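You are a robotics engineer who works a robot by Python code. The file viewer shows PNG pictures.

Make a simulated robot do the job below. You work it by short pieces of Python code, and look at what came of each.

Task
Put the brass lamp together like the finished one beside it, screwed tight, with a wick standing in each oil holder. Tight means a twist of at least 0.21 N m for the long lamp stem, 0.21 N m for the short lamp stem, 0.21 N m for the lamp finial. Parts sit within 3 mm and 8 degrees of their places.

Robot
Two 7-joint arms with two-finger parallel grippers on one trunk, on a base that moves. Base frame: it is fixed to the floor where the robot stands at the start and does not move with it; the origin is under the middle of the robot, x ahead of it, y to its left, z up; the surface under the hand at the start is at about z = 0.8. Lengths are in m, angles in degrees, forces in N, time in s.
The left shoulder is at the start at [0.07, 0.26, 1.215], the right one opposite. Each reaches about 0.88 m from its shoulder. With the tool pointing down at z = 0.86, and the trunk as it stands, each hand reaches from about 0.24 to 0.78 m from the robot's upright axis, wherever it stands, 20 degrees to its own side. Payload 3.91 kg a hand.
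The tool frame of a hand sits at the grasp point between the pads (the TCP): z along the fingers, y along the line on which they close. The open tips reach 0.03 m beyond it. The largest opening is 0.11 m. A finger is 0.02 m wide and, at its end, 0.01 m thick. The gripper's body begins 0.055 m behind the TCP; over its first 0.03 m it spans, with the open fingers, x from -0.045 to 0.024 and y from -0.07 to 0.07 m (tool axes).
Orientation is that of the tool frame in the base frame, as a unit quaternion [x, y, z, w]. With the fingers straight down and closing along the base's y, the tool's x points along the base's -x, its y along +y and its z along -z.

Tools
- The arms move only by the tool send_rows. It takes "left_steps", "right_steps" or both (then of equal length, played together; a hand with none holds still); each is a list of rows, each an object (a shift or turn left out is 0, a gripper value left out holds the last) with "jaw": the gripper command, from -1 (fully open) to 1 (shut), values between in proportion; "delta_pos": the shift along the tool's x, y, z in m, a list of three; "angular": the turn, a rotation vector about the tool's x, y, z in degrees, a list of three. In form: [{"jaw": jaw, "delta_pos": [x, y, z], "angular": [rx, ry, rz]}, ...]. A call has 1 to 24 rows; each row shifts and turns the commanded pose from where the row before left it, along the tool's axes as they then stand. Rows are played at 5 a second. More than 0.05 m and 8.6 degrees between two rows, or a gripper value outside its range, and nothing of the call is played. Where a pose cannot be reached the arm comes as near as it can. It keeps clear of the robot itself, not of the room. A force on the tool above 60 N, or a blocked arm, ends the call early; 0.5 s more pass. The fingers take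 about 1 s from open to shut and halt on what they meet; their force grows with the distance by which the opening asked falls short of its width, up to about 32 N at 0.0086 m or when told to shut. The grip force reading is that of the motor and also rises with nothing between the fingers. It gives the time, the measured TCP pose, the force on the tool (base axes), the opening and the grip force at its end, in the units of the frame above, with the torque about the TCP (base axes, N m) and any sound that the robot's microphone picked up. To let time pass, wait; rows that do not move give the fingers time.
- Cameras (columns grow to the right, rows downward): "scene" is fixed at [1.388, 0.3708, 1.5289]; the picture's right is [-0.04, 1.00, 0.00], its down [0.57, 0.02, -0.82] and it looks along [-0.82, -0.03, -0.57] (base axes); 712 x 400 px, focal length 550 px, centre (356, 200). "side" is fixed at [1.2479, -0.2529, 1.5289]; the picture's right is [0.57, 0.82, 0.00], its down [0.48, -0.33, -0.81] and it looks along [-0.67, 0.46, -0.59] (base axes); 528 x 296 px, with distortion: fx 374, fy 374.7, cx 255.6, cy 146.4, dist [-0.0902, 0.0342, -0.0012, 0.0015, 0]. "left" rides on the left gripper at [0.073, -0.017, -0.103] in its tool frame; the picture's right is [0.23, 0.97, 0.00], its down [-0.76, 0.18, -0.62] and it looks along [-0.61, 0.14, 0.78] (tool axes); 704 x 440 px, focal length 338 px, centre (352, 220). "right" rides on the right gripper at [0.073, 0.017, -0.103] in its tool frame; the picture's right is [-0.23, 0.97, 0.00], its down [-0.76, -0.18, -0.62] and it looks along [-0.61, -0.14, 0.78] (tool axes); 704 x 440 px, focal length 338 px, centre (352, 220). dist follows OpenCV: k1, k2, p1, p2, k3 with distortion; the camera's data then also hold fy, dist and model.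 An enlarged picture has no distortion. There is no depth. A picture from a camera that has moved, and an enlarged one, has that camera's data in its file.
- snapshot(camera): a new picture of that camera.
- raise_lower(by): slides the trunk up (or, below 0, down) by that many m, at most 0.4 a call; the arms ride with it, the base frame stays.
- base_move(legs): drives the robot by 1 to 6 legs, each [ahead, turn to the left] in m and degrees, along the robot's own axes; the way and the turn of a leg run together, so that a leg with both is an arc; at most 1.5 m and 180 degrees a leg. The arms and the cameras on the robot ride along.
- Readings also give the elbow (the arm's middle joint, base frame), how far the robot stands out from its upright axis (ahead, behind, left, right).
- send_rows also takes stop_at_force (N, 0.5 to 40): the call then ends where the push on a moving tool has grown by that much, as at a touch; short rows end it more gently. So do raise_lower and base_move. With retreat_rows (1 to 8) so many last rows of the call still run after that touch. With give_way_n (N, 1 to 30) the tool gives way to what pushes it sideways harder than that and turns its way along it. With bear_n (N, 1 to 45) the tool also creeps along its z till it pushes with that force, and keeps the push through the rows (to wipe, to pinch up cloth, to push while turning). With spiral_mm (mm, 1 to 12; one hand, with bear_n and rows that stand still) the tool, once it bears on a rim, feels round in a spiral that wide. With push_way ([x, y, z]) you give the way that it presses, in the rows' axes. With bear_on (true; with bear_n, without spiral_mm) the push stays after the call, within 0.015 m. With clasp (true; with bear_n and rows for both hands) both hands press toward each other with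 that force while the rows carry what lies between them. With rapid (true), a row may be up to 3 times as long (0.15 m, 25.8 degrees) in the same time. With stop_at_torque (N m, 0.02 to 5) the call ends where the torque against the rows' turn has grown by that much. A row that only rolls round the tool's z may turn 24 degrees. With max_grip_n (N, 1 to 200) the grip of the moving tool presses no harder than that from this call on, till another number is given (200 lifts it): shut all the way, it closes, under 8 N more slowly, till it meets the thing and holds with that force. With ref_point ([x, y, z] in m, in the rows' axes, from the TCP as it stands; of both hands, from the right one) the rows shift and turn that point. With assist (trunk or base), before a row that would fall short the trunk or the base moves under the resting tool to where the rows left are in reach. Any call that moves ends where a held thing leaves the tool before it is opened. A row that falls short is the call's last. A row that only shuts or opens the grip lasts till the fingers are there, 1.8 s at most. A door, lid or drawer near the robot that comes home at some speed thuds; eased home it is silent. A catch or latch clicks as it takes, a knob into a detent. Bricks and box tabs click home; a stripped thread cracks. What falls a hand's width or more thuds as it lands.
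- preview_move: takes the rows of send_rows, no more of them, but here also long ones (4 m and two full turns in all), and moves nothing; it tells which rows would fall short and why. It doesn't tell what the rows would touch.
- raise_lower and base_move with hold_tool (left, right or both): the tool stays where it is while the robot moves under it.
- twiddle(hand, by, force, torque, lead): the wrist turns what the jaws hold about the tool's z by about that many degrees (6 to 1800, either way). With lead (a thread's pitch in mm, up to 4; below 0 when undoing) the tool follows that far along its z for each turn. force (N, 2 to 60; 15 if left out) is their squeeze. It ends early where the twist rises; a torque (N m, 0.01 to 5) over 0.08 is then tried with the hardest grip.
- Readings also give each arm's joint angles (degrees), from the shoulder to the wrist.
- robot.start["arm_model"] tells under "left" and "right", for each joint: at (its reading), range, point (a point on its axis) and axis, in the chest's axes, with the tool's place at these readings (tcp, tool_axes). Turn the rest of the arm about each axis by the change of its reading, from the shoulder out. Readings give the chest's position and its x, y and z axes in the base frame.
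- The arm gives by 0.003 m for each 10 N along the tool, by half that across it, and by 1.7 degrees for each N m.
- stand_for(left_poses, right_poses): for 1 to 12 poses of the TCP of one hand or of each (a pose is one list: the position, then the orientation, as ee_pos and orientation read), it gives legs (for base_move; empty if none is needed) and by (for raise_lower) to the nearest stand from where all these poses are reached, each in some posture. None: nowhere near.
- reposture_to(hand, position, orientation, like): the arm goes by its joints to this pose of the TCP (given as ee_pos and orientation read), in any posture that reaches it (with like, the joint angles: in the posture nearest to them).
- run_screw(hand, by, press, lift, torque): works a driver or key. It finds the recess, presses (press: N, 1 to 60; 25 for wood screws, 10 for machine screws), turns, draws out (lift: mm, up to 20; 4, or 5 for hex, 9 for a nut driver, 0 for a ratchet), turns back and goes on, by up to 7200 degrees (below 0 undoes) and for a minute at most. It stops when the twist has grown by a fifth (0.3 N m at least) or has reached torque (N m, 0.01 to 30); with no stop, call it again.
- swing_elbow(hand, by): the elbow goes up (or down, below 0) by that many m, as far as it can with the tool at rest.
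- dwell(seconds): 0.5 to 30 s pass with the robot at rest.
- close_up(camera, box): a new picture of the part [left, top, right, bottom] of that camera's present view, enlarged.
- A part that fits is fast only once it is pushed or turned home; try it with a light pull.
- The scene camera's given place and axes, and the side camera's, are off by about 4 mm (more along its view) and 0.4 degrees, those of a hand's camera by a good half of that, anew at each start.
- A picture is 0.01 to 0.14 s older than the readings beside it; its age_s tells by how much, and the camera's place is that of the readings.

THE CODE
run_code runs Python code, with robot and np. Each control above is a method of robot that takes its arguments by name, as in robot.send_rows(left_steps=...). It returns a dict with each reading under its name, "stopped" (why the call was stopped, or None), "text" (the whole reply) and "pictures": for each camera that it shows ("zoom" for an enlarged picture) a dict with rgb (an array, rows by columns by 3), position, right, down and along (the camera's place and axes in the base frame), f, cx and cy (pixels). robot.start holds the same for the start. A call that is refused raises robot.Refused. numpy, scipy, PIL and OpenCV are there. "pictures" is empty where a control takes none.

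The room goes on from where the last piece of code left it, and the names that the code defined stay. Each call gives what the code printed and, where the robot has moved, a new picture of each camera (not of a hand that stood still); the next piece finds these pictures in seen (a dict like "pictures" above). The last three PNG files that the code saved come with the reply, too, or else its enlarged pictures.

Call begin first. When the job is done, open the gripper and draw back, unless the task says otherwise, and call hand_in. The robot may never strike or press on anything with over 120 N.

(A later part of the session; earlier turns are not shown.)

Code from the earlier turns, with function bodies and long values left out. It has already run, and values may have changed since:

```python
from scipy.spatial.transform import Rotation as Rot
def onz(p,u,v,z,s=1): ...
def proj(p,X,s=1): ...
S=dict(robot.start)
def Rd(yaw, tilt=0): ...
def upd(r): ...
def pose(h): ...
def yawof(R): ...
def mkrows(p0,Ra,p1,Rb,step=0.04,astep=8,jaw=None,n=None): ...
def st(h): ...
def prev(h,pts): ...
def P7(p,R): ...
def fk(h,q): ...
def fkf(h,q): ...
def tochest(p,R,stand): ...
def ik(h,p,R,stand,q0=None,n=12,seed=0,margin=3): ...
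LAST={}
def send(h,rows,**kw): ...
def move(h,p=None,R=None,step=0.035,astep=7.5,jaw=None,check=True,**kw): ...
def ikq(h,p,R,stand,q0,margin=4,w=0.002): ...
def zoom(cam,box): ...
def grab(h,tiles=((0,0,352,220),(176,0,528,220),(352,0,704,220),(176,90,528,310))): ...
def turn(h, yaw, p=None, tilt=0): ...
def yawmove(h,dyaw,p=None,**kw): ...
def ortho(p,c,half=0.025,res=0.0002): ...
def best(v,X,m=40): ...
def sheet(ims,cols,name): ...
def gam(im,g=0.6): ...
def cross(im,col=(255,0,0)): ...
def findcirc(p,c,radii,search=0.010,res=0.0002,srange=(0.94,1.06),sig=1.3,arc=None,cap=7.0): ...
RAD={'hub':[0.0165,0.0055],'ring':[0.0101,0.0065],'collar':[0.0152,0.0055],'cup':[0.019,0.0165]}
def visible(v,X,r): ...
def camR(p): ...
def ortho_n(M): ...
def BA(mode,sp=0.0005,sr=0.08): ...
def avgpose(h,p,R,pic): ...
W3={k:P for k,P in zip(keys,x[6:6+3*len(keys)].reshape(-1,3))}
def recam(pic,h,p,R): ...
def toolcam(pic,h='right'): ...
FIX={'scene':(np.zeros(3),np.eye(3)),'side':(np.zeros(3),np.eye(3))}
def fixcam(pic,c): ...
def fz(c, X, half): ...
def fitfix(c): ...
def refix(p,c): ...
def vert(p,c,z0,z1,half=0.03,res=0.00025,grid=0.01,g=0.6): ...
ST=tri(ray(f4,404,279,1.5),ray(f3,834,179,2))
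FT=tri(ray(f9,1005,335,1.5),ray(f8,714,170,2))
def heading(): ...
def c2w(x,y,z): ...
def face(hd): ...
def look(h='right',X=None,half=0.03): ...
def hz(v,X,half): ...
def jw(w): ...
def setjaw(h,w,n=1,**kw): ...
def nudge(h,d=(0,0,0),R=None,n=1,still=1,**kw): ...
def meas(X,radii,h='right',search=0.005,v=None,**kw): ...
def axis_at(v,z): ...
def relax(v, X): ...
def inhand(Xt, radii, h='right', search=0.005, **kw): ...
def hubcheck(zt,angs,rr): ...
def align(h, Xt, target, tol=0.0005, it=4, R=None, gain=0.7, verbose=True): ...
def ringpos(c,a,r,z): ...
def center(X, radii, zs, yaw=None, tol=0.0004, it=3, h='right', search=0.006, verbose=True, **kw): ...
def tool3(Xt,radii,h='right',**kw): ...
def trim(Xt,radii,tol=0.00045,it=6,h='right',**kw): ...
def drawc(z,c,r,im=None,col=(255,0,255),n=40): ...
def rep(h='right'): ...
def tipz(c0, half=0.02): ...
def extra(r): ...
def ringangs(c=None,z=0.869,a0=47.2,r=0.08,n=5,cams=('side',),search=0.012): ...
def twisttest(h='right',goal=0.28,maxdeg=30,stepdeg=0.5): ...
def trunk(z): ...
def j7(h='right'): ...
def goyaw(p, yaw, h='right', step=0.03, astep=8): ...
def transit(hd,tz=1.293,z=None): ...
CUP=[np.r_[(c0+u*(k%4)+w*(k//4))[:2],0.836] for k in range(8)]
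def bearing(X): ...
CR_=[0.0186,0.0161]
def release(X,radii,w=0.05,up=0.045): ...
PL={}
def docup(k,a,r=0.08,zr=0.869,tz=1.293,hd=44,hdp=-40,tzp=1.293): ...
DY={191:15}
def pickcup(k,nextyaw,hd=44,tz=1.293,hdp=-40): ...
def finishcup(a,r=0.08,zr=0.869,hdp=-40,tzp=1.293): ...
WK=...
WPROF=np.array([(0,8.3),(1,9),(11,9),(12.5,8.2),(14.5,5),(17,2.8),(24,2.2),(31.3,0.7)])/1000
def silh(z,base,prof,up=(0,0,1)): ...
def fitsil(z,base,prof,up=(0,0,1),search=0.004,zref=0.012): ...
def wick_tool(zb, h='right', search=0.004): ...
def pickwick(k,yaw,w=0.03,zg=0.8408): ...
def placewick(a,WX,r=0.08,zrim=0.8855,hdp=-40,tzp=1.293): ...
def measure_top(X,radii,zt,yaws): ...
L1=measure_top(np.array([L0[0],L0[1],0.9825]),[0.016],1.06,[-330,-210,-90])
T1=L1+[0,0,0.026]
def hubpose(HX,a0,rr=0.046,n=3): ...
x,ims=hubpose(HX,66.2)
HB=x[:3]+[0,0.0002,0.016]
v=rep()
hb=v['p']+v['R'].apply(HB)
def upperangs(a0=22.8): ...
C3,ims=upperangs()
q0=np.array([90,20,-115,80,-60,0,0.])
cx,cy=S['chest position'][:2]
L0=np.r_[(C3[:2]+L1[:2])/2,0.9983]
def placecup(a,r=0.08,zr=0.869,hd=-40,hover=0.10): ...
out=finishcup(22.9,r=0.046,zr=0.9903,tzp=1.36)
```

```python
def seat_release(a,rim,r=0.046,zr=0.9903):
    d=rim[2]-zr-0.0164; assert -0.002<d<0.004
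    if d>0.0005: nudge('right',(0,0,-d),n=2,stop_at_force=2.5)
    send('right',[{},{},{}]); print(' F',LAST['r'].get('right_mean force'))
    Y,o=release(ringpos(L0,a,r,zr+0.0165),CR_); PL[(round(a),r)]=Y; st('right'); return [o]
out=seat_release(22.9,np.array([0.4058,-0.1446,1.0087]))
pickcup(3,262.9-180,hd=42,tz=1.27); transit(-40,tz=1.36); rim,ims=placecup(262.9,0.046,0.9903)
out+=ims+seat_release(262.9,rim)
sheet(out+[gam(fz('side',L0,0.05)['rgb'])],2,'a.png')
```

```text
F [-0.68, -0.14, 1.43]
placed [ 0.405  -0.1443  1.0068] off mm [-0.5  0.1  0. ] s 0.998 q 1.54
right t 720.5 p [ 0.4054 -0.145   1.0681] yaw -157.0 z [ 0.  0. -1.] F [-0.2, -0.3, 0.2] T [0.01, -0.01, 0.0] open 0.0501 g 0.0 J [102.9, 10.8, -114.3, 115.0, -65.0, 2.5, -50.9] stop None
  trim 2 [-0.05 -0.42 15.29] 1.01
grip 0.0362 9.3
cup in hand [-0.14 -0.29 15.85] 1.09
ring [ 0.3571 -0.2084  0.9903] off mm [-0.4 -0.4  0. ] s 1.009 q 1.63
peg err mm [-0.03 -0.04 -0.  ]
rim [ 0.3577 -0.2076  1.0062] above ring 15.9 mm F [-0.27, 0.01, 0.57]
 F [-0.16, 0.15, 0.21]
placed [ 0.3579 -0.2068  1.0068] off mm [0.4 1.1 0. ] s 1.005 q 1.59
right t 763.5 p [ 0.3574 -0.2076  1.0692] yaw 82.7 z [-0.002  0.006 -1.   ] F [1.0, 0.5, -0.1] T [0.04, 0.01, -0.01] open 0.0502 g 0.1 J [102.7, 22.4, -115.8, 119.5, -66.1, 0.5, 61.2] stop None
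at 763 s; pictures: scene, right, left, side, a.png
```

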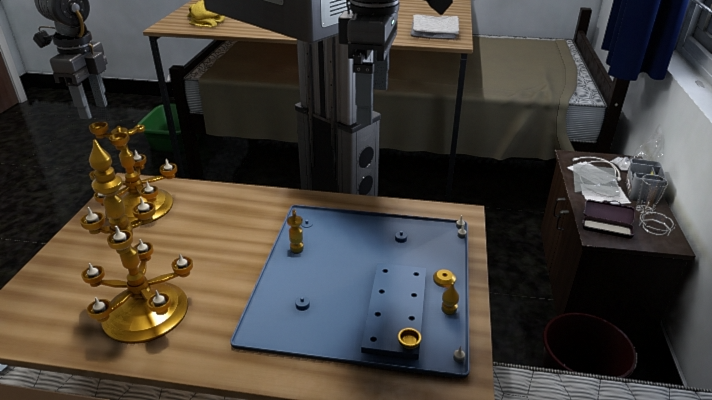

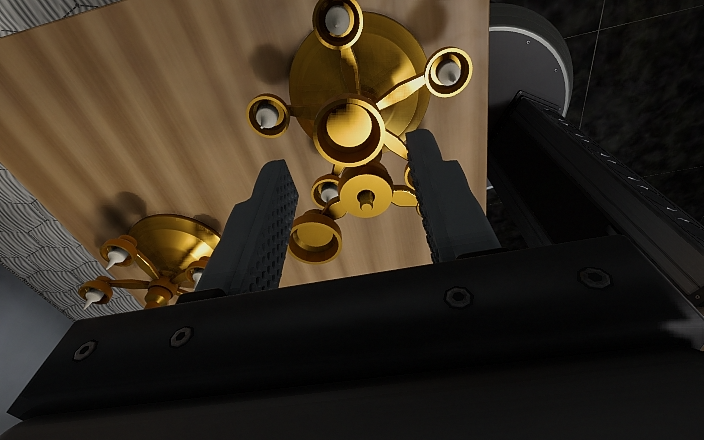

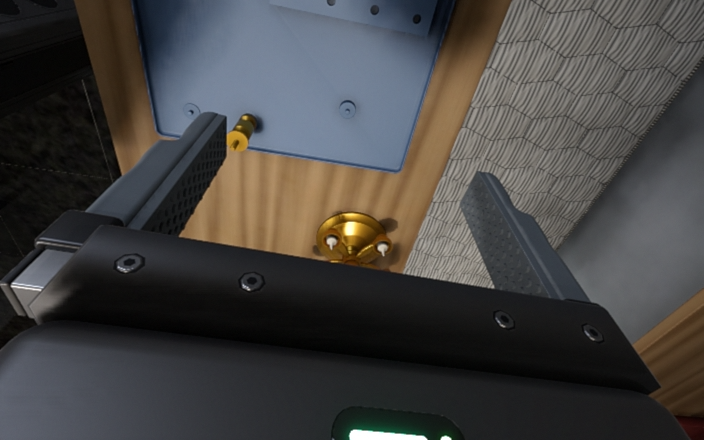

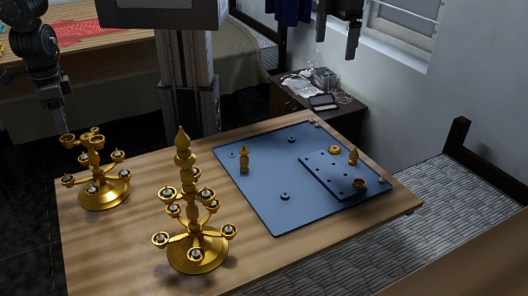

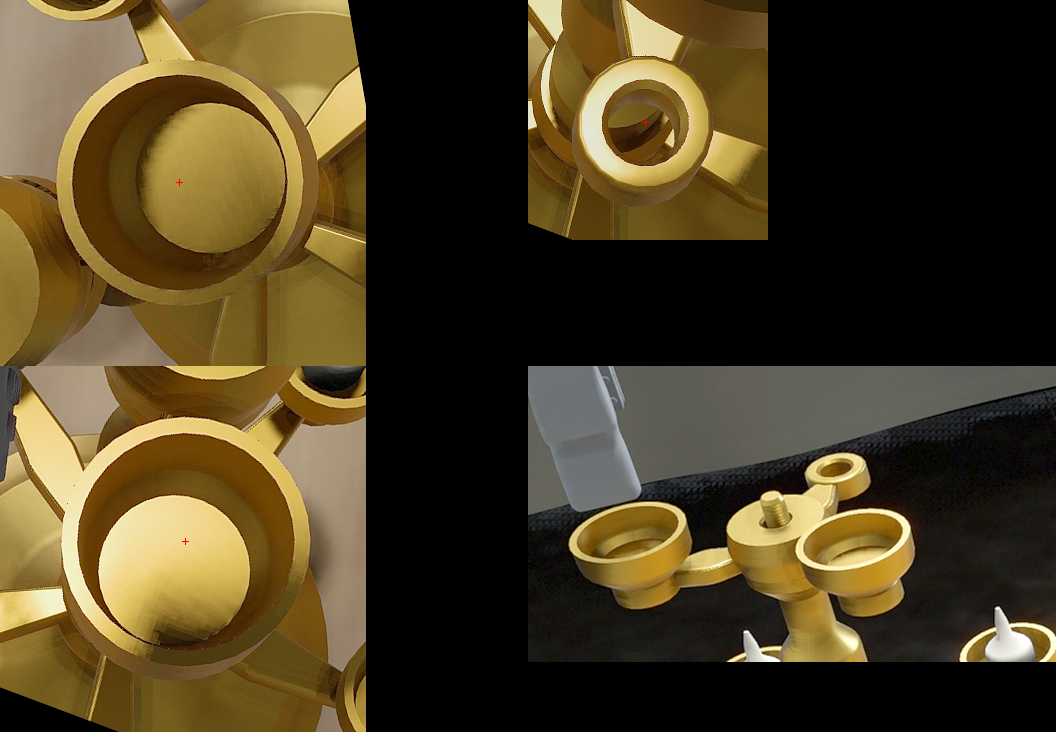

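```python
pickcup(7,142.8-180-25,hd=44,tz=1.24); transit(-40,tz=1.36); rim,ims=placecup(142.8,0.046,0.9903)
out=ims+seat_release(142.8,rim)
sheet(out+[gam(fz('side',L0,0.05)['rgb'])],3,'a.png')
transit(66); trunk(1.29); setjaw('right',0.025)
goyaw((0.445,0.567,0.96),-97); move('right',(0.456,0.568,0.885),Rd(-97)); st('right')
v=look(); ims=[]
for k in (5,6):
    X=np.r_[WK[k][:2],0.8057]; Y,q,o=fitsil(hz(v,X+[0,0,0.014],0.03),X,WPROF); print(k,Y,q); ims.append(o); WK[k]=np.r_[Y[:2],0.8373]
z=hz(v,(0.44,0.567,0.812),0.05); im=gam(ortho(z,(0.44,0.567,0.812),0.05,0.0002)).copy(); im[::50,::3]=(0,255,0); im[::3,::50]=(0,255,0)
z=fz('scene',(0.44,0.567,0.812),0.06); im2=gam(ortho(z,(0.44,0.567,0.812),0.05,0.0002)).copy(); im2[::50,::3]=(0,255,0); im2[::3,::50]=(0,255,0)
sheet(ims+[im,im2],2,'b.png')
```

```text
trim 1 [ 0.05  0.02 15.68] 0.97
grip 0.0368 9.8
cup in hand [-0.43 -0.35 16.01] 0.87
ring [ 0.3264 -0.1343  0.9903] off mm [-0.   0.1  0. ] s 1.003 q 1.02
peg err mm [-0.31 -0.21 -0.35]
rim [ 0.3271 -0.1339  1.0075] above ring 17.2 mm F [0.15, -0.01, -0.38]
 F [0.08, 0.16, -0.21]
placed [ 0.3263 -0.1347  1.0068] off mm [-0.2 -0.2  0. ] s 0.999 q 0.93
right t 809.7 p [ 0.3258 -0.1341  1.0678] yaw -62.3 z [ 0.004 -0.    -1.   ] F [0.6, -0.2, -0.2] T [-0.02, 0.0, 0.01] open 0.0496 g 0.0 J [106.1, 14.2, -119.4, 133.4, -60.9, -5.2, -133.5] stop None
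right t 824.8 p [0.4556 0.5687 0.8823] yaw -97.1 z [ 0.001 -0.001 -1.   ] F [-0.5, 0.2, -1.5] T [0.02, 0.02, 0.01] open 0.0247 g 0.0 J [88.5, 18.1, -118.4, 103.0, -62.1, -7.7, -23.6] stop None
5 [0.4227 0.5705 0.8057] 1.4403264469816022
6 [0.4555 0.5694 0.8057] 1.4512906976637525
at 825 s; pictures: scene, right, left, side, a.png, b.png
```

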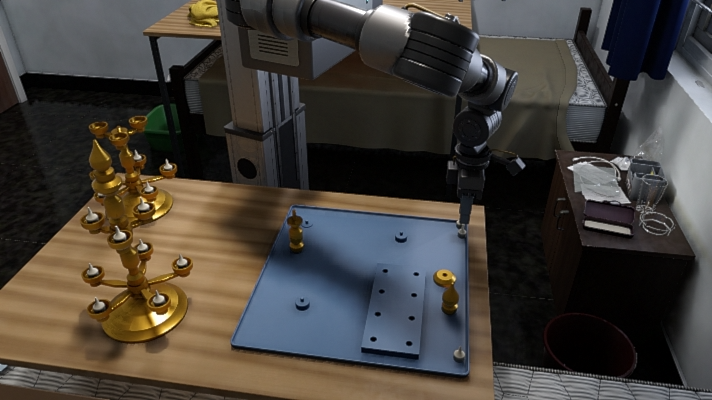

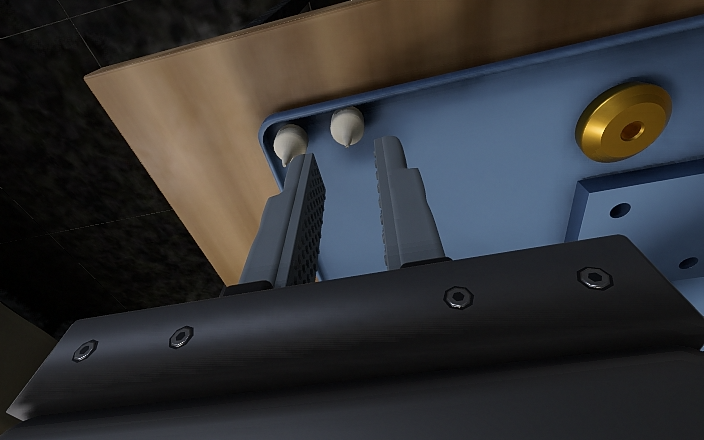

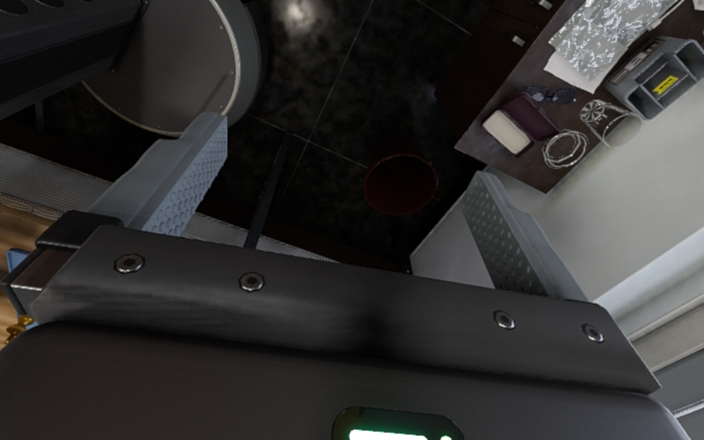

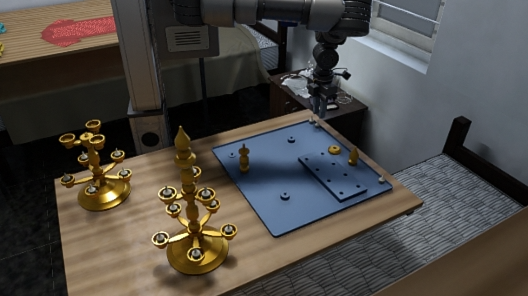

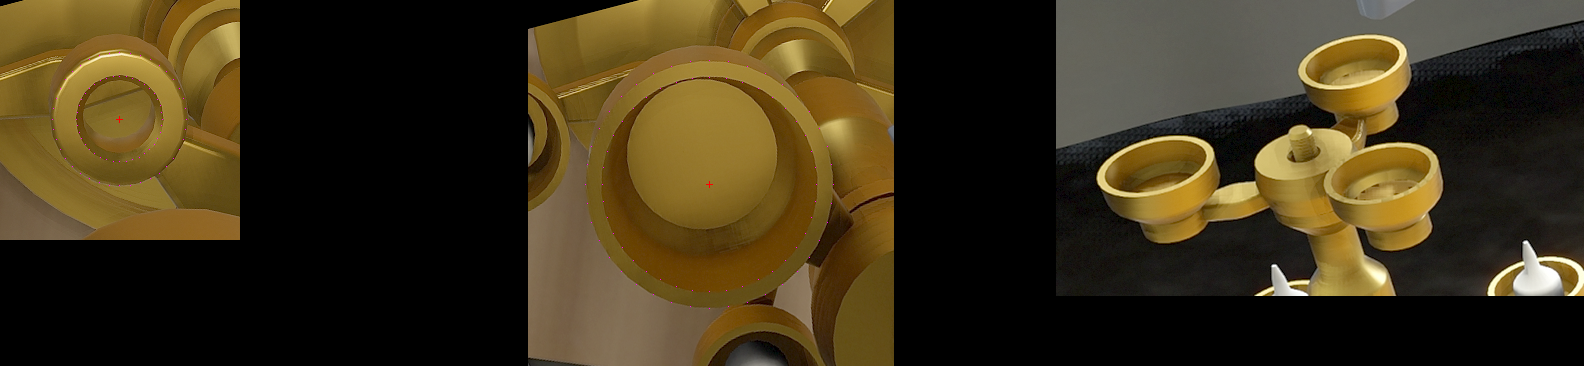

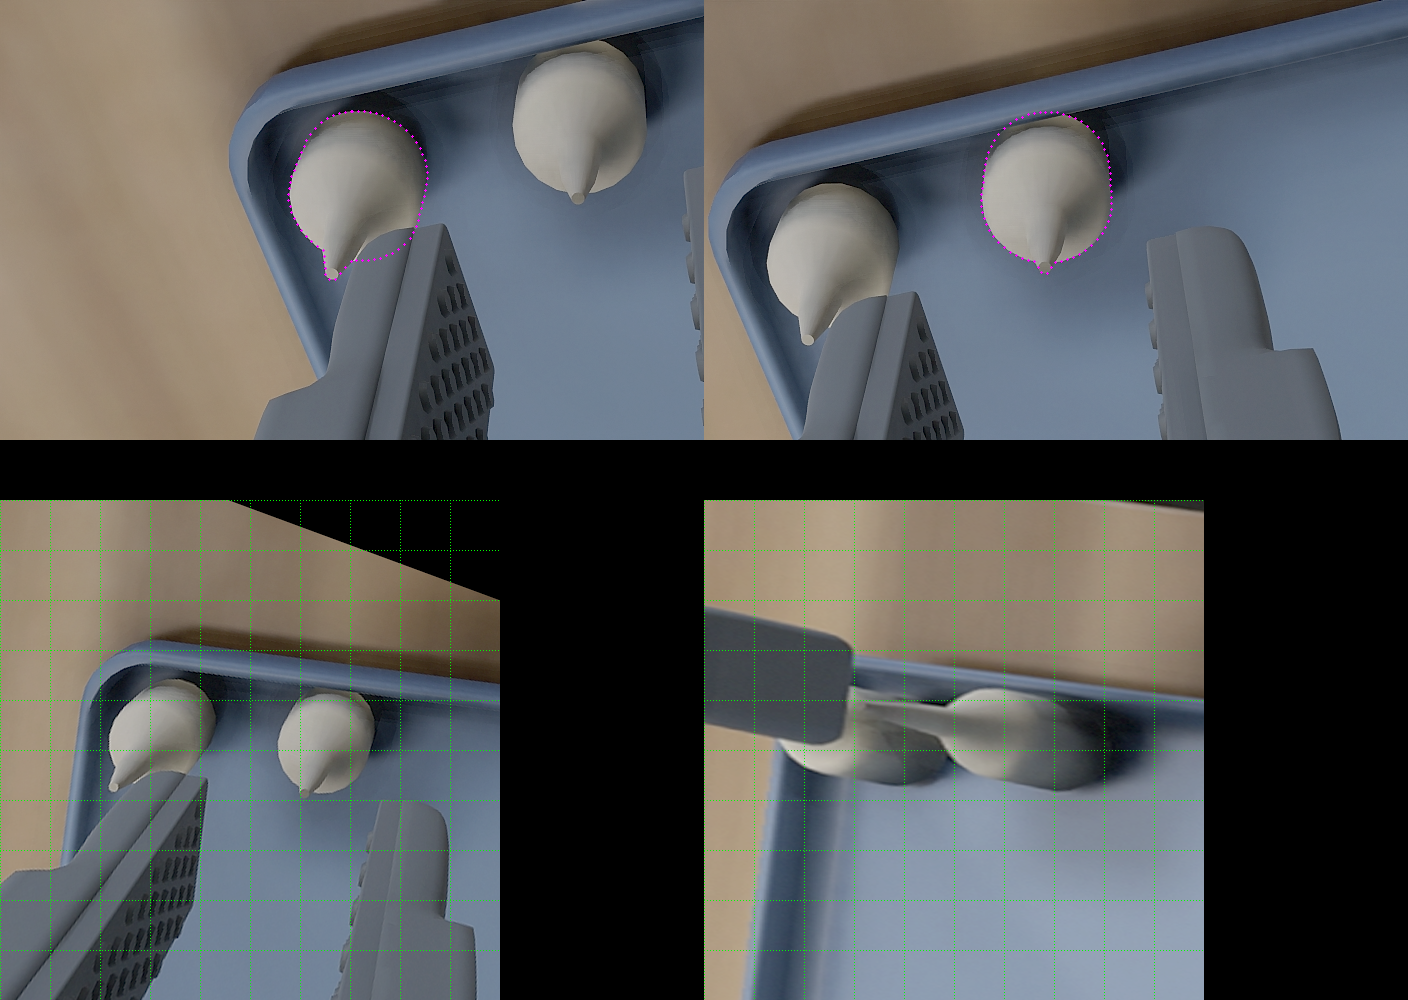

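```python
WX,ims=pickwick(6,-97,w=0.0232,zg=0.8422)
out=ims+placewick(22.9,WX,r=0.046,zrim=1.0068,tzp=1.36); sheet(out,2,'a.png')
```

```text
wick [0.4551 0.5687 0.8057] [-0.4 -0.7  0. ] 1.44
wick [0.4553 0.5684 0.8057] [ 0.2 -0.4  0. ] 1.38
 before grip [-0.11  0.15 36.63] 1.38 z 0.8423
 grip 0.017 4.6
 in hand [ 0.15 -0.46 36.63] 1.1 0.017
 in hand [ 0.12 -0.37 36.63] 1.3 0.017
 cup [ 0.4045 -0.1447  1.0068] [-1.  -0.3  0. ] s 1.001 q 1.11
 cup [ 0.4055 -0.1455  1.0068] [ 1.  -0.7  0. ] s 0.992 q 0.74
 at release: cup-wick mm [ 0.22 -0.23] dz 0.2 q 0.76 [0.0, -0.2, -0.9]
 RESULT wick - cup mm [ 0.52 -0.25] 1.93
at 853 s; pictures: scene, right, left, side, a.png
```

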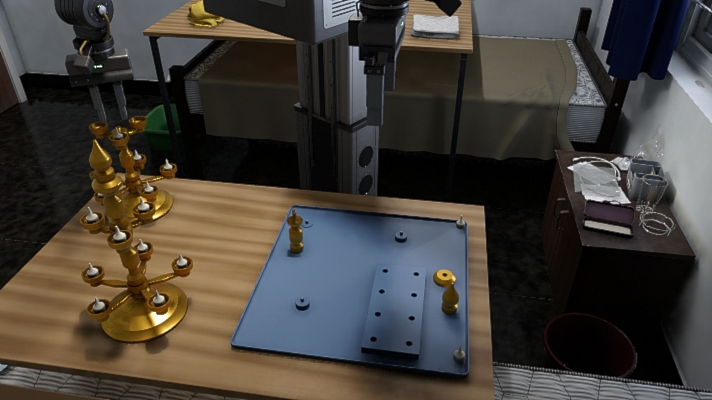

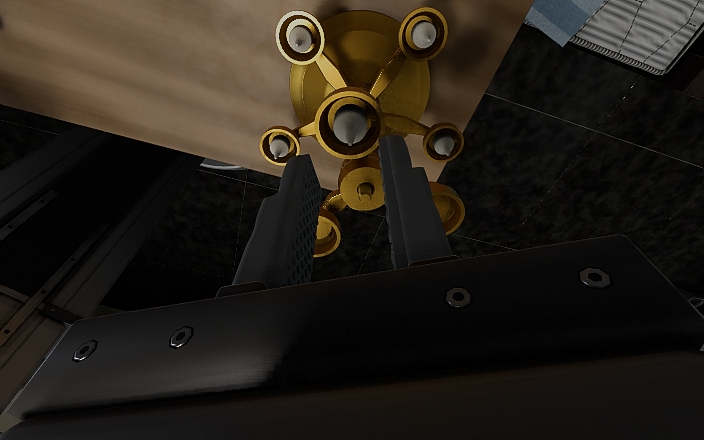

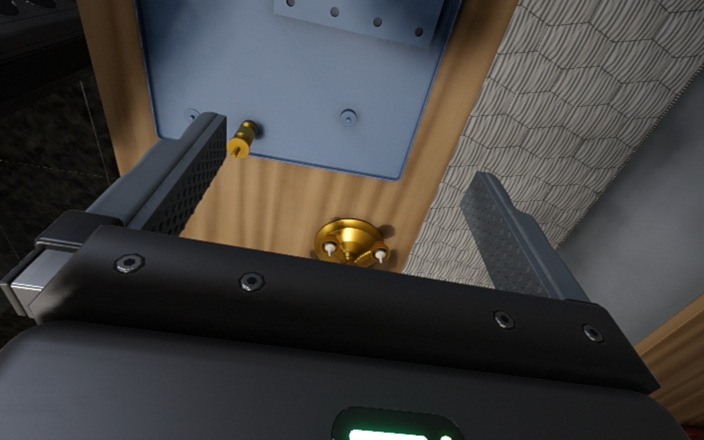

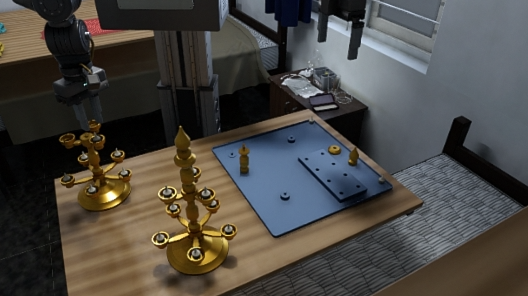

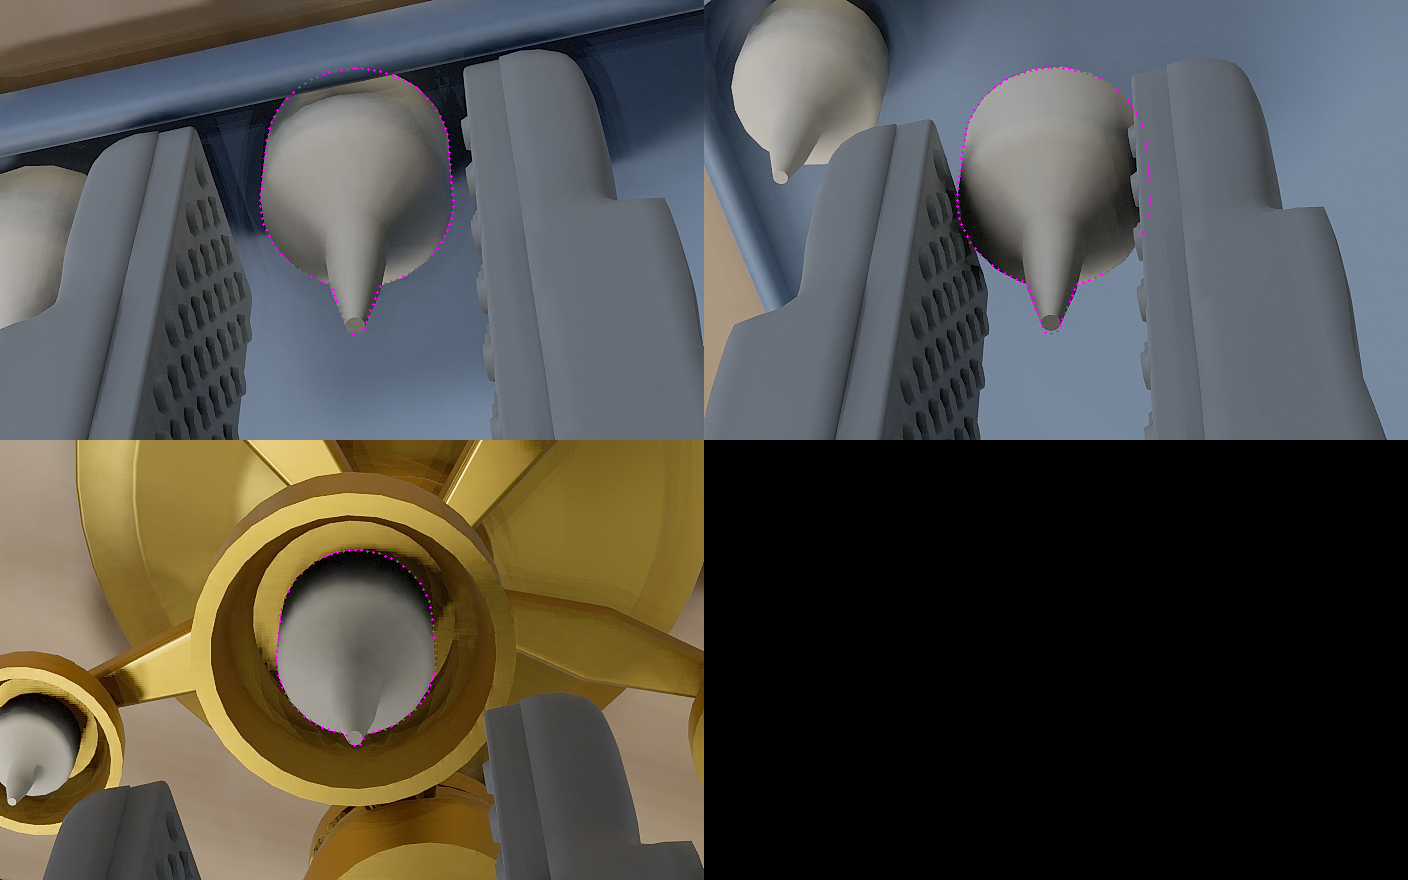

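```python
transit(66); trunk(1.29)
WX,ims=pickwick(5,-97,w=0.0235,zg=0.8436); st('right')
sheet(ims,2,'a.png')
```

```text
wick [0.422  0.5702 0.8057] [-0.7 -0.3  0. ] 1.7
wick [0.4228 0.5704 0.8057] [0.9 0.2 0. ] 1.7
 before grip [ 0.09 -0.66 38.18] 1.51 z 0.8439
 grip 0.0168 6.7
 in hand [-0.65 -0.36 38.18] 1.07 0.0168
right t 872.3 p [0.4215 0.5713 0.8894] yaw -97.2 z [ 0.003  0.003 -1.   ] F [-0.3, -0.1, -0.3] T [0.02, 0.0, 0.01] open 0.0168 g 7.2 J [89.8, 10.8, -119.4, 102.0, -61.3, -6.3, -18.9] stop None
at 872 s; pictures: scene, right, left, side, a.png
```

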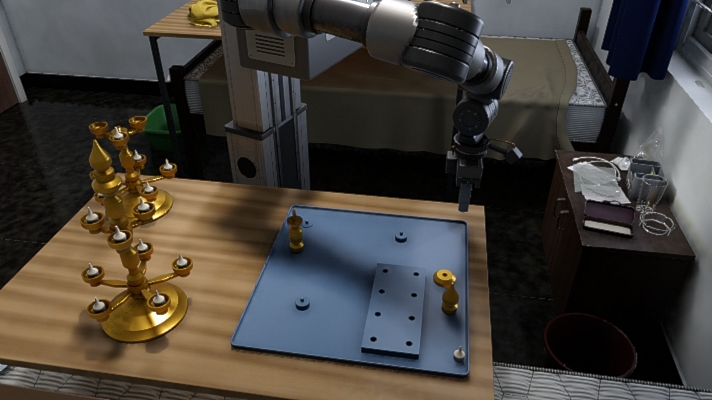

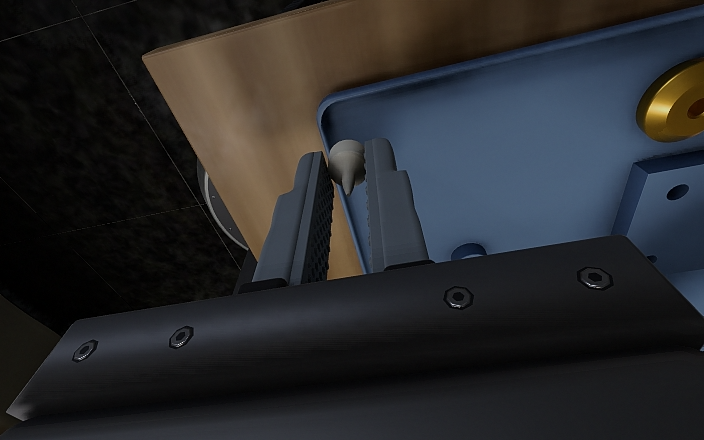

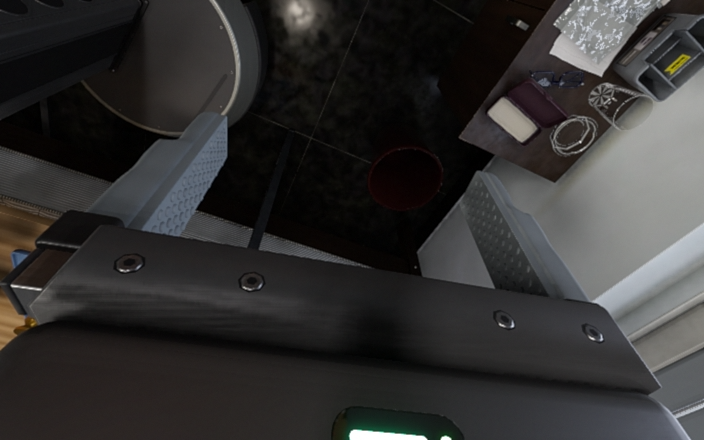

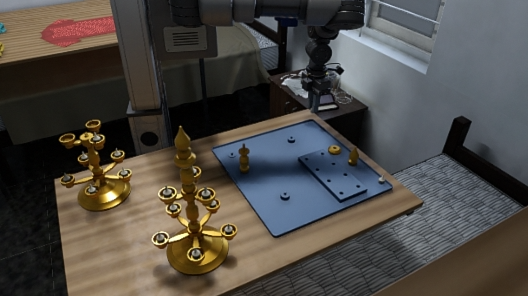

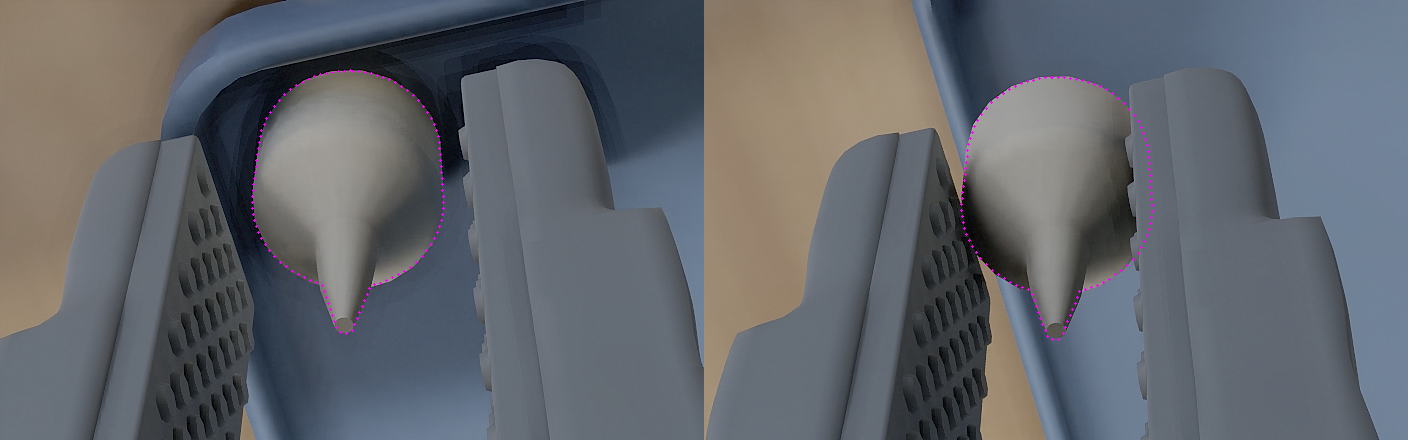

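```python
out=placewick(262.9,WX,r=0.046,zrim=1.0068,tzp=1.36)
transit(48); move('right',c2w(0.55,-0.2,1.19),Rd(yawof(pose('right')[1]))); goyaw(pose('right')[0],-97); trunk(1.17); st('right')
print(prev('right',[((WK[7][0],WK[7][1],0.96),Rd(-97)),((WK[7][0],WK[7][1],0.84),Rd(-97))]))
sheet(out,2,'a.png')
```

```text
in hand [-0.65 -0.36 38.18] 1.3 0.0168
 cup [ 0.3574 -0.2077  1.0068] [-0.   0.2  0. ] s 0.999 q 0.94
 cup [ 0.3575 -0.207   1.0068] [0.1 0.7 0. ] s 0.999 q 0.47
 at release: cup-wick mm [-0.19  0.37] dz 0.4 q 0.61 [-0.6, 0.9, -0.1]
 RESULT wick - cup mm [ 0.73 -0.65] 1.78
right t 905.5 p [0.6492 0.4712 1.0004] yaw -97.1 z [ 0.004 -0.002 -1.   ] F [0.0, -1.0, 0.2] T [0.01, -0.03, -0.01] open 0.0278 g 0.1 J [121.4, 20.2, -126.3, 98.0, -61.9, 25.6, -50.9] stop None
every row is in reach
at 906 s; pictures: scene, right, left, side, a.png
```

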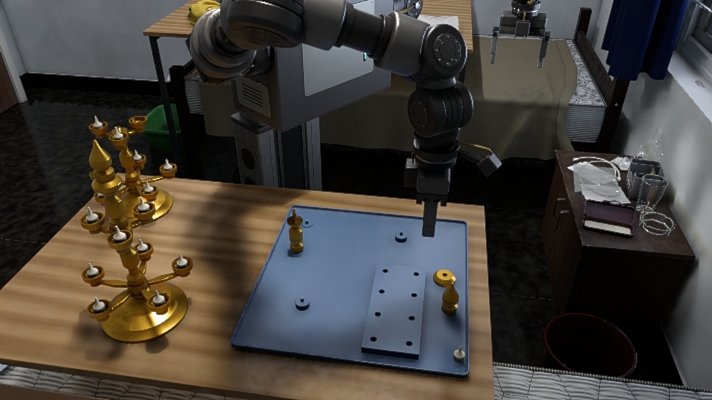

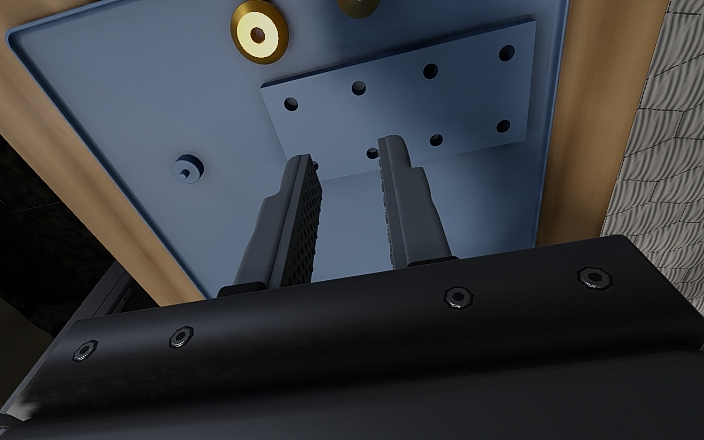

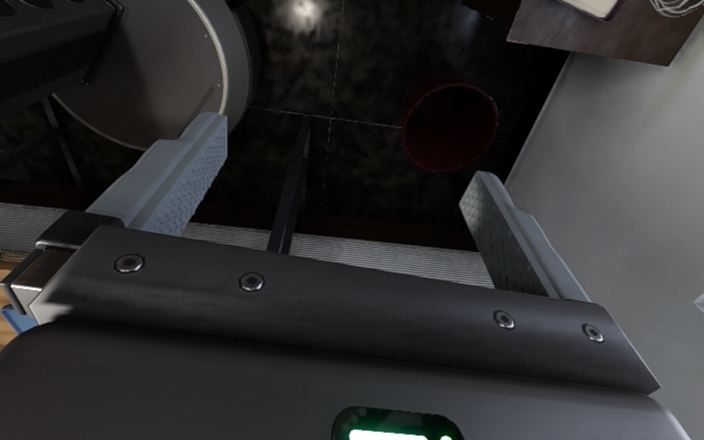

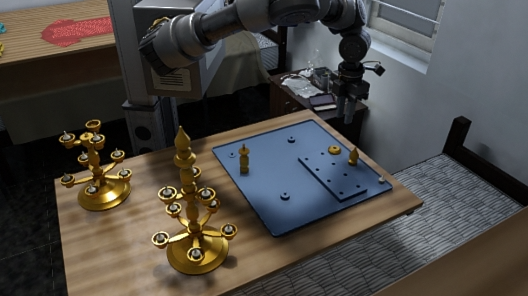

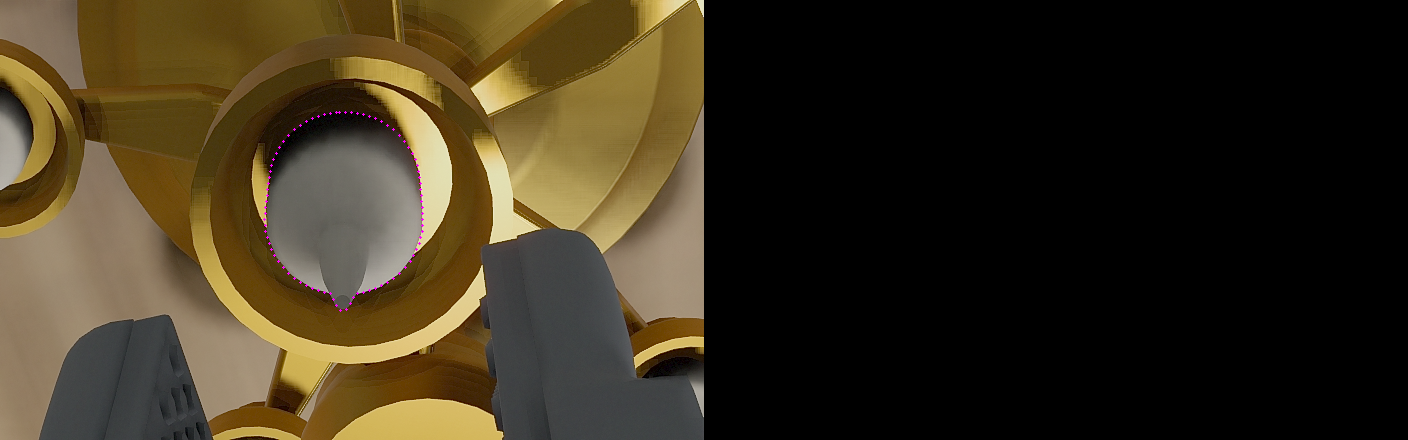

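```python
WX,ims=pickwick(7,-97,w=0.027,zg=0.8422); st('right')
p,R=pose('right'); move('right',(p[0],p[1],0.95),R); move('right',(0.68,0.48,0.98),R); trunk(1.36)
out=ims+placewick(142.8,WX,r=0.046,zrim=1.0068,tzp=1.36); sheet(out,2,'a.png')
```

```text
wick [0.7846 0.5227 0.8057] [1. 0. 0.] 1.55
wick [0.7847 0.5218 0.8057] [ 0. -1.  0.] 1.45
 before grip [-0.13  0.24 36.29] 1.34 z 0.842
 grip 0.017 6.4
 in hand [ 0.   -0.3  36.29] 1.08 0.017
right t 917.4 p [0.7843 0.5219 0.8868] yaw -97.1 z [-0.002 -0.004 -1.   ] F [-0.5, -0.6, 0.2] T [0.01, -0.02, -0.03] open 0.017 g 6.6 J [98.3, 11.9, -127.2, 47.7, -68.1, 29.4, -86.8] stop None
 in hand [ 0.   -0.3  36.29] 1.08 0.017
 cup [ 0.3258 -0.1334  1.0068] [-0.7  1.   0. ] s 0.999 q 0.78
 cup [ 0.3258 -0.1338  1.0068] [ 0.  -0.4  0. ] s 0.985 q 0.46
 at release: cup-wick mm [-0.19  0.01] dz -0.1 q 0.37 [-0.7, -0.3, 0.0]
 RESULT wick - cup mm [ 0.25 -0.06] 2.15
at 939 s; pictures: scene, right, left, side, a.png
```

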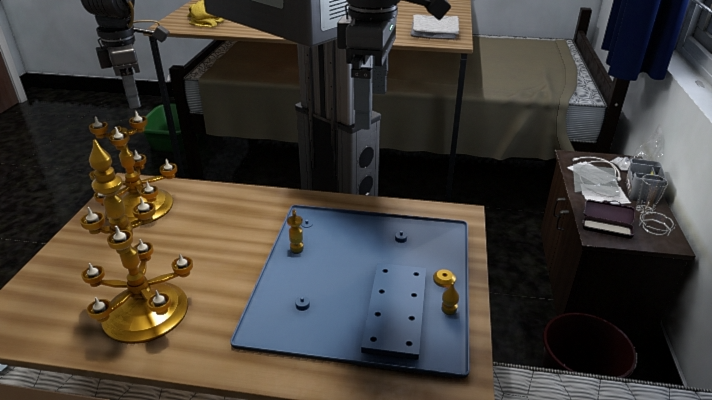

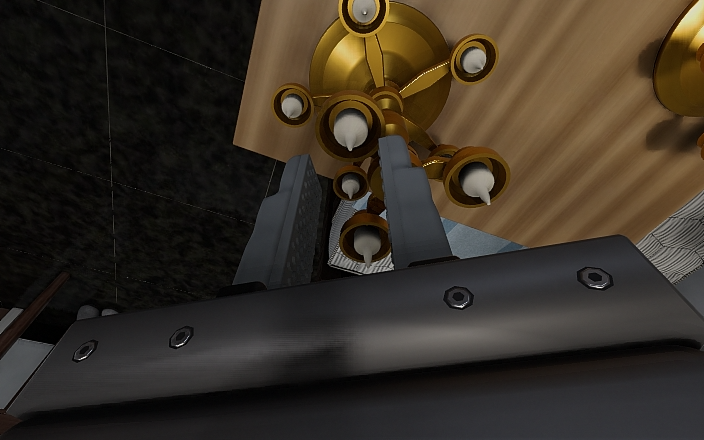

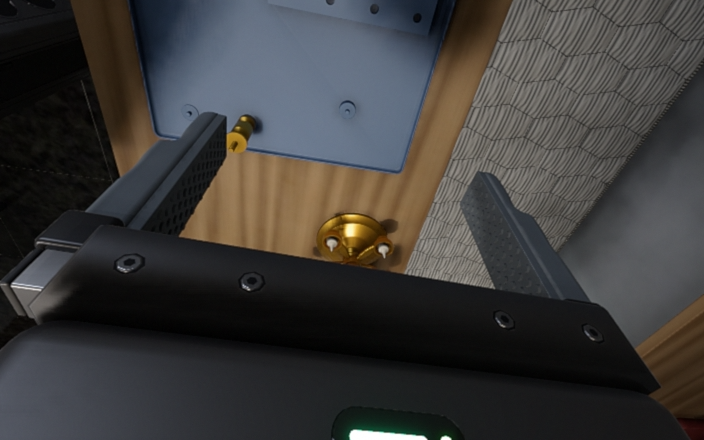

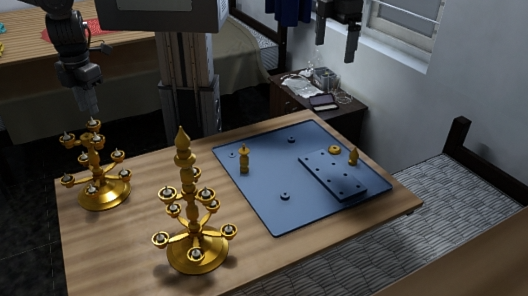

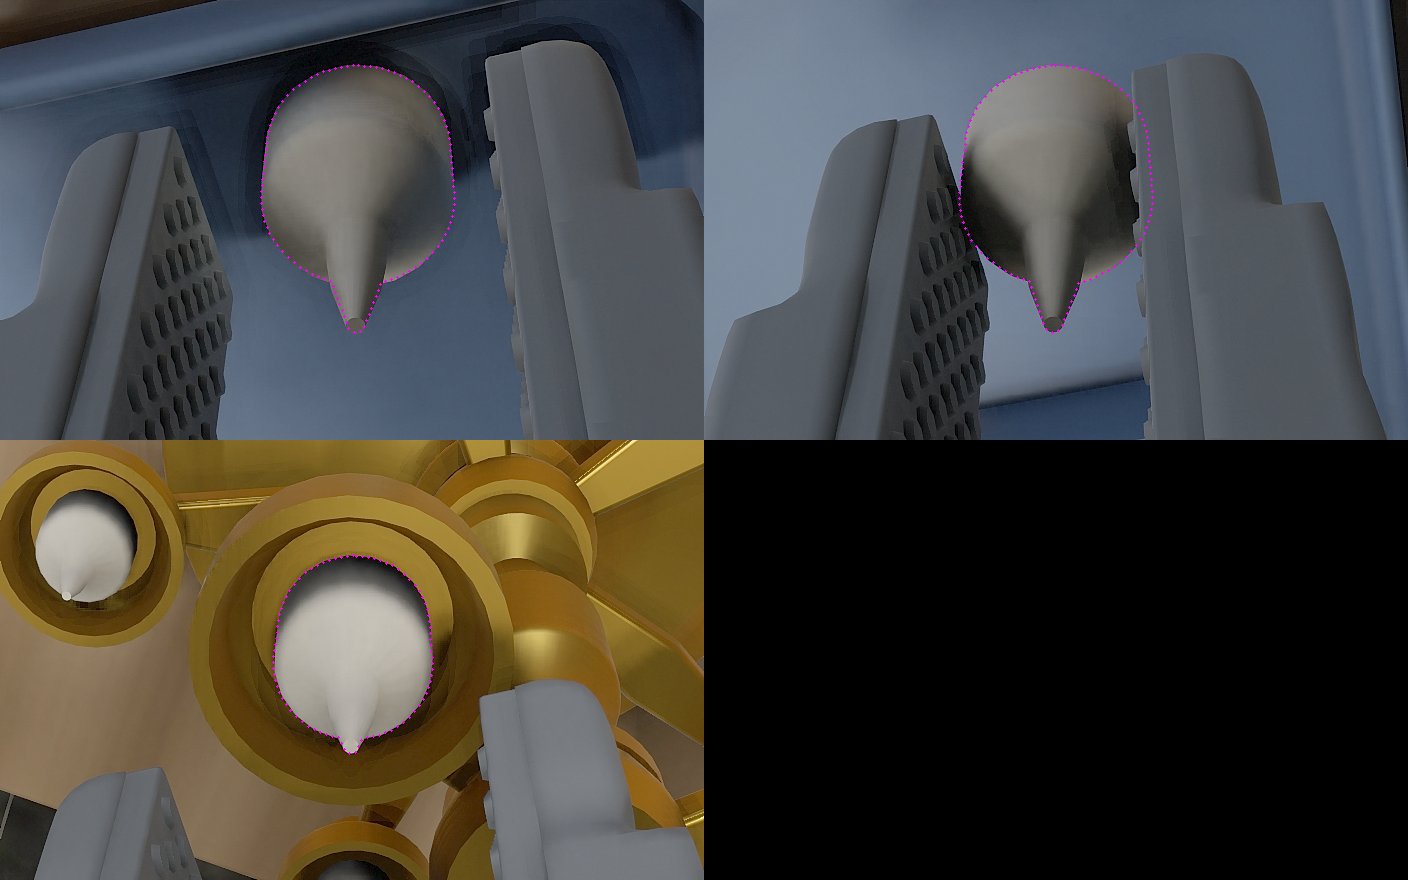

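```python
p,R=pose('right'); move('right',(p[0],p[1],1.09),R); setjaw('right',0.05)
T1m=measure_top(np.array([L1[0],L1[1],1.0082]),[0.003],1.09,[-97,-217]); print(T1m)
transit(20); SS=np.array([ST[0][0],ST[0][1],0.8818])
goyaw((SS[0],SS[1],1.0),-100); move('right',(SS[0],SS[1],0.95),Rd(-100)); st('right')
v,Xw,e,o=center(SS,[0.016],[0.92,0.894],it=1); assert np.linalg.norm(Xw-SS)<0.004
Xt=np.array([0,-0.0003,0.012]); X,o=trim(Xt,[0.016],search=0.003)
setjaw('right',0.038); send('right',[{'jaw':1}],max_grip_n=200); send('right',[{},{}]); st('right')
nudge('right',(0,0,0.025),n=5,still=3); st('right')
X,q,o=tool3(Xt,[0.016],search=0.003); print(X*1000,q); SSX=X
za=toolcam(zoom('right',(270,60,430,240)))
im=drawc(za,X,0.016); drawc(za,X+[0,0,0.0755],0.0137,im); drawc(za,X-[0,0,0.025],0.003,im); sheet([im],1,'a.png')
```

```text
-97 [ 0.363  -0.1624  1.0082] [ 0.3624 -0.1639  1.004 ] 1.25
   -217 [ 0.3632 -0.1619  1.0082] [ 0.3623 -0.1608  1.0047] 2.15
(array([ 0.3632, -0.1621,  1.0089]), [0.0001, 0.0001]) [ 0.3624 -0.1624  1.0043]
[ 0.3628 -0.1623  1.0066]
right t 954.3 p [0.51   0.2228 0.9489] yaw -100.0 z [ 0.002 -0.006 -1.   ] F [-0.5, -0.3, 0.6] T [0.04, -0.01, -0.02] open 0.0501 g 0.1 J [87.9, 9.9, -121.3, 120.3, -63.3, -17.0, -43.4] stop None
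  z 0.9498 X [0.5115 0.2214 0.8818] s 0.997 q 1.47 err mm [0.85 0.2 ] tilt [ 0.12 -0.35]
  z 0.9193 X [0.5106 0.2223 0.8818] s 0.994 q 1.39 err mm [0.97 0.58] tilt [ 0.1  -0.31]
  z 0.8956 X [0.5106 0.2208 0.8818] s 1.003 q 1.49 err mm [-0.61 -0.83] tilt [ 0.13 -0.3 ]
  trim 4 [-0.12 -0.68 14.7 ] 1.5
right t 961.1 p [0.5124 0.2224 0.8955] yaw -100.0 z [ 0.002 -0.006 -1.   ] F [-1.3, 0.8, -0.8] T [-0.03, 0.0, 0.0] open 0.0313 g 31.2 J [81.1, 9.9, -123.9, 112.8, -60.2, -21.2, -50.4] stop None
right t 962.8 p [0.5119 0.2223 0.9198] yaw -100.0 z [ 0.002 -0.006 -1.   ] F [0.7, -0.5, -3.2] T [0.03, 0.0, -0.01] open 0.0313 g 31.4 J [84.1, 9.7, -123.4, 115.9, -61.1, -19.6, -47.4] stop None
[ 0.2312 -0.4512 14.527 ] 1.2073326406455627
at 963 s; pictures: scene, right, left, side, a.png
```

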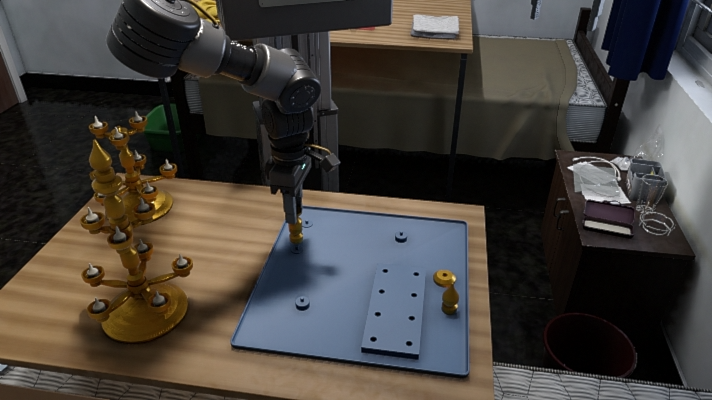

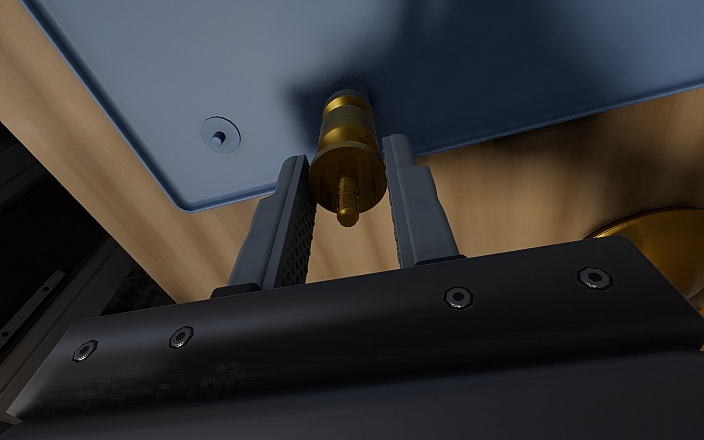

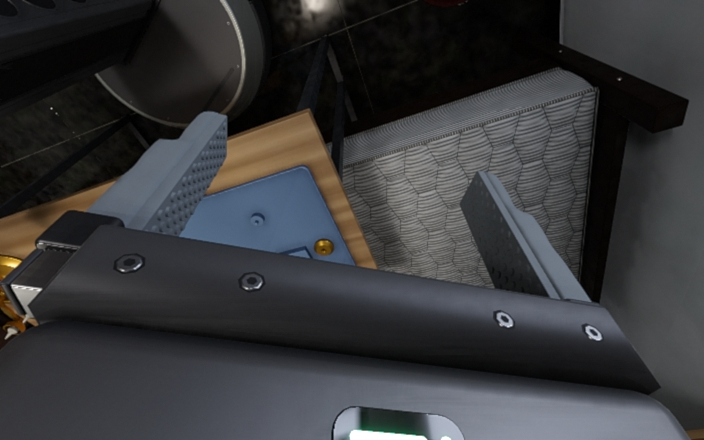

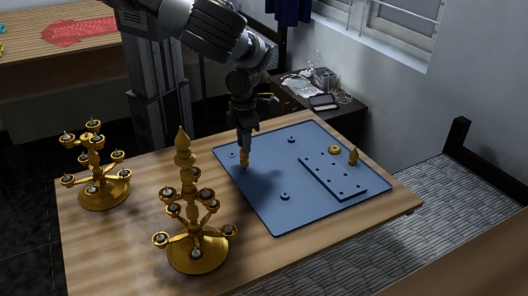

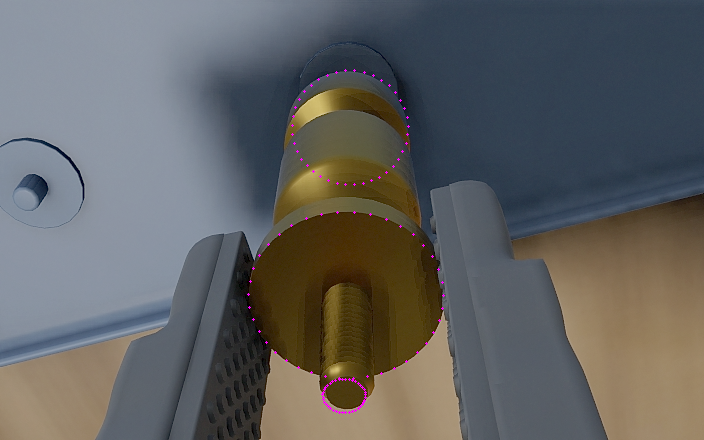

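```python
ZT=1.16; T1=np.array([0.3632,-0.1621,1.0083])
transit(-38,tz=1.41); goyaw((T1[0],T1[1],1.16),-62,step=0.02); st('right')
X,q,o=tool3(Xt,[0.016],search=0.003); print(X*1000,q)
FOOT=X+np.array([0,-0.0002,0.0755])
v,e=align('right',FOOT,T1+[0,0,0.03],tol=0.002,it=1); v,e=align('right',FOOT,T1+[0,0,0.005],tol=0.0007,it=3,gain=0.5)
ims=[vert(fz(c,T1+[0,0,0.04],0.075),T1,0.98,1.12,0.025,0.00018,0.005) for c in FIX]
z=hz(v,T1,0.04); im=drawc(z,T1+[0,0,-0.01],0.016); drawc(z,v['p']+v['R'].apply(FOOT),0.0137,im,col=(0,255,0))
sheet(ims,2,'a.png'); sheet([im],1,'b.png')
```

```text
right t 974.5 p [ 0.361  -0.1622  1.1632] yaw -61.8 z [ 0.  0. -1.] F [-0.8, 0.5, -3.1] T [0.0, -0.02, 0.0] open 0.0313 g 31.5 J [109.6, 20.5, -113.3, 128.4, -66.1, 4.6, -140.6] stop None
[ 0.2479 -0.4595 14.5482] 0.9902969165708216
  align err mm [  1.93   0.88 -34.51] tilt [0.1  0.02]
  align err mm [-0.4   1.38 -0.23] tilt [0.07 0.03]
  align err mm [ -0.4    1.38 -25.23] tilt [0.07 0.03]
  align err mm [ 0.14 -0.45  1.1 ] tilt [0.11 0.02]
  align err mm [ 0.68 -0.39  0.64] tilt [ 0.03 -0.01]
  align err mm [ 0.28  0.29 -0.54] tilt [ 0.06 -0.02]
at 977 s; pictures: scene, right, left, side, a.png, b.png
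```

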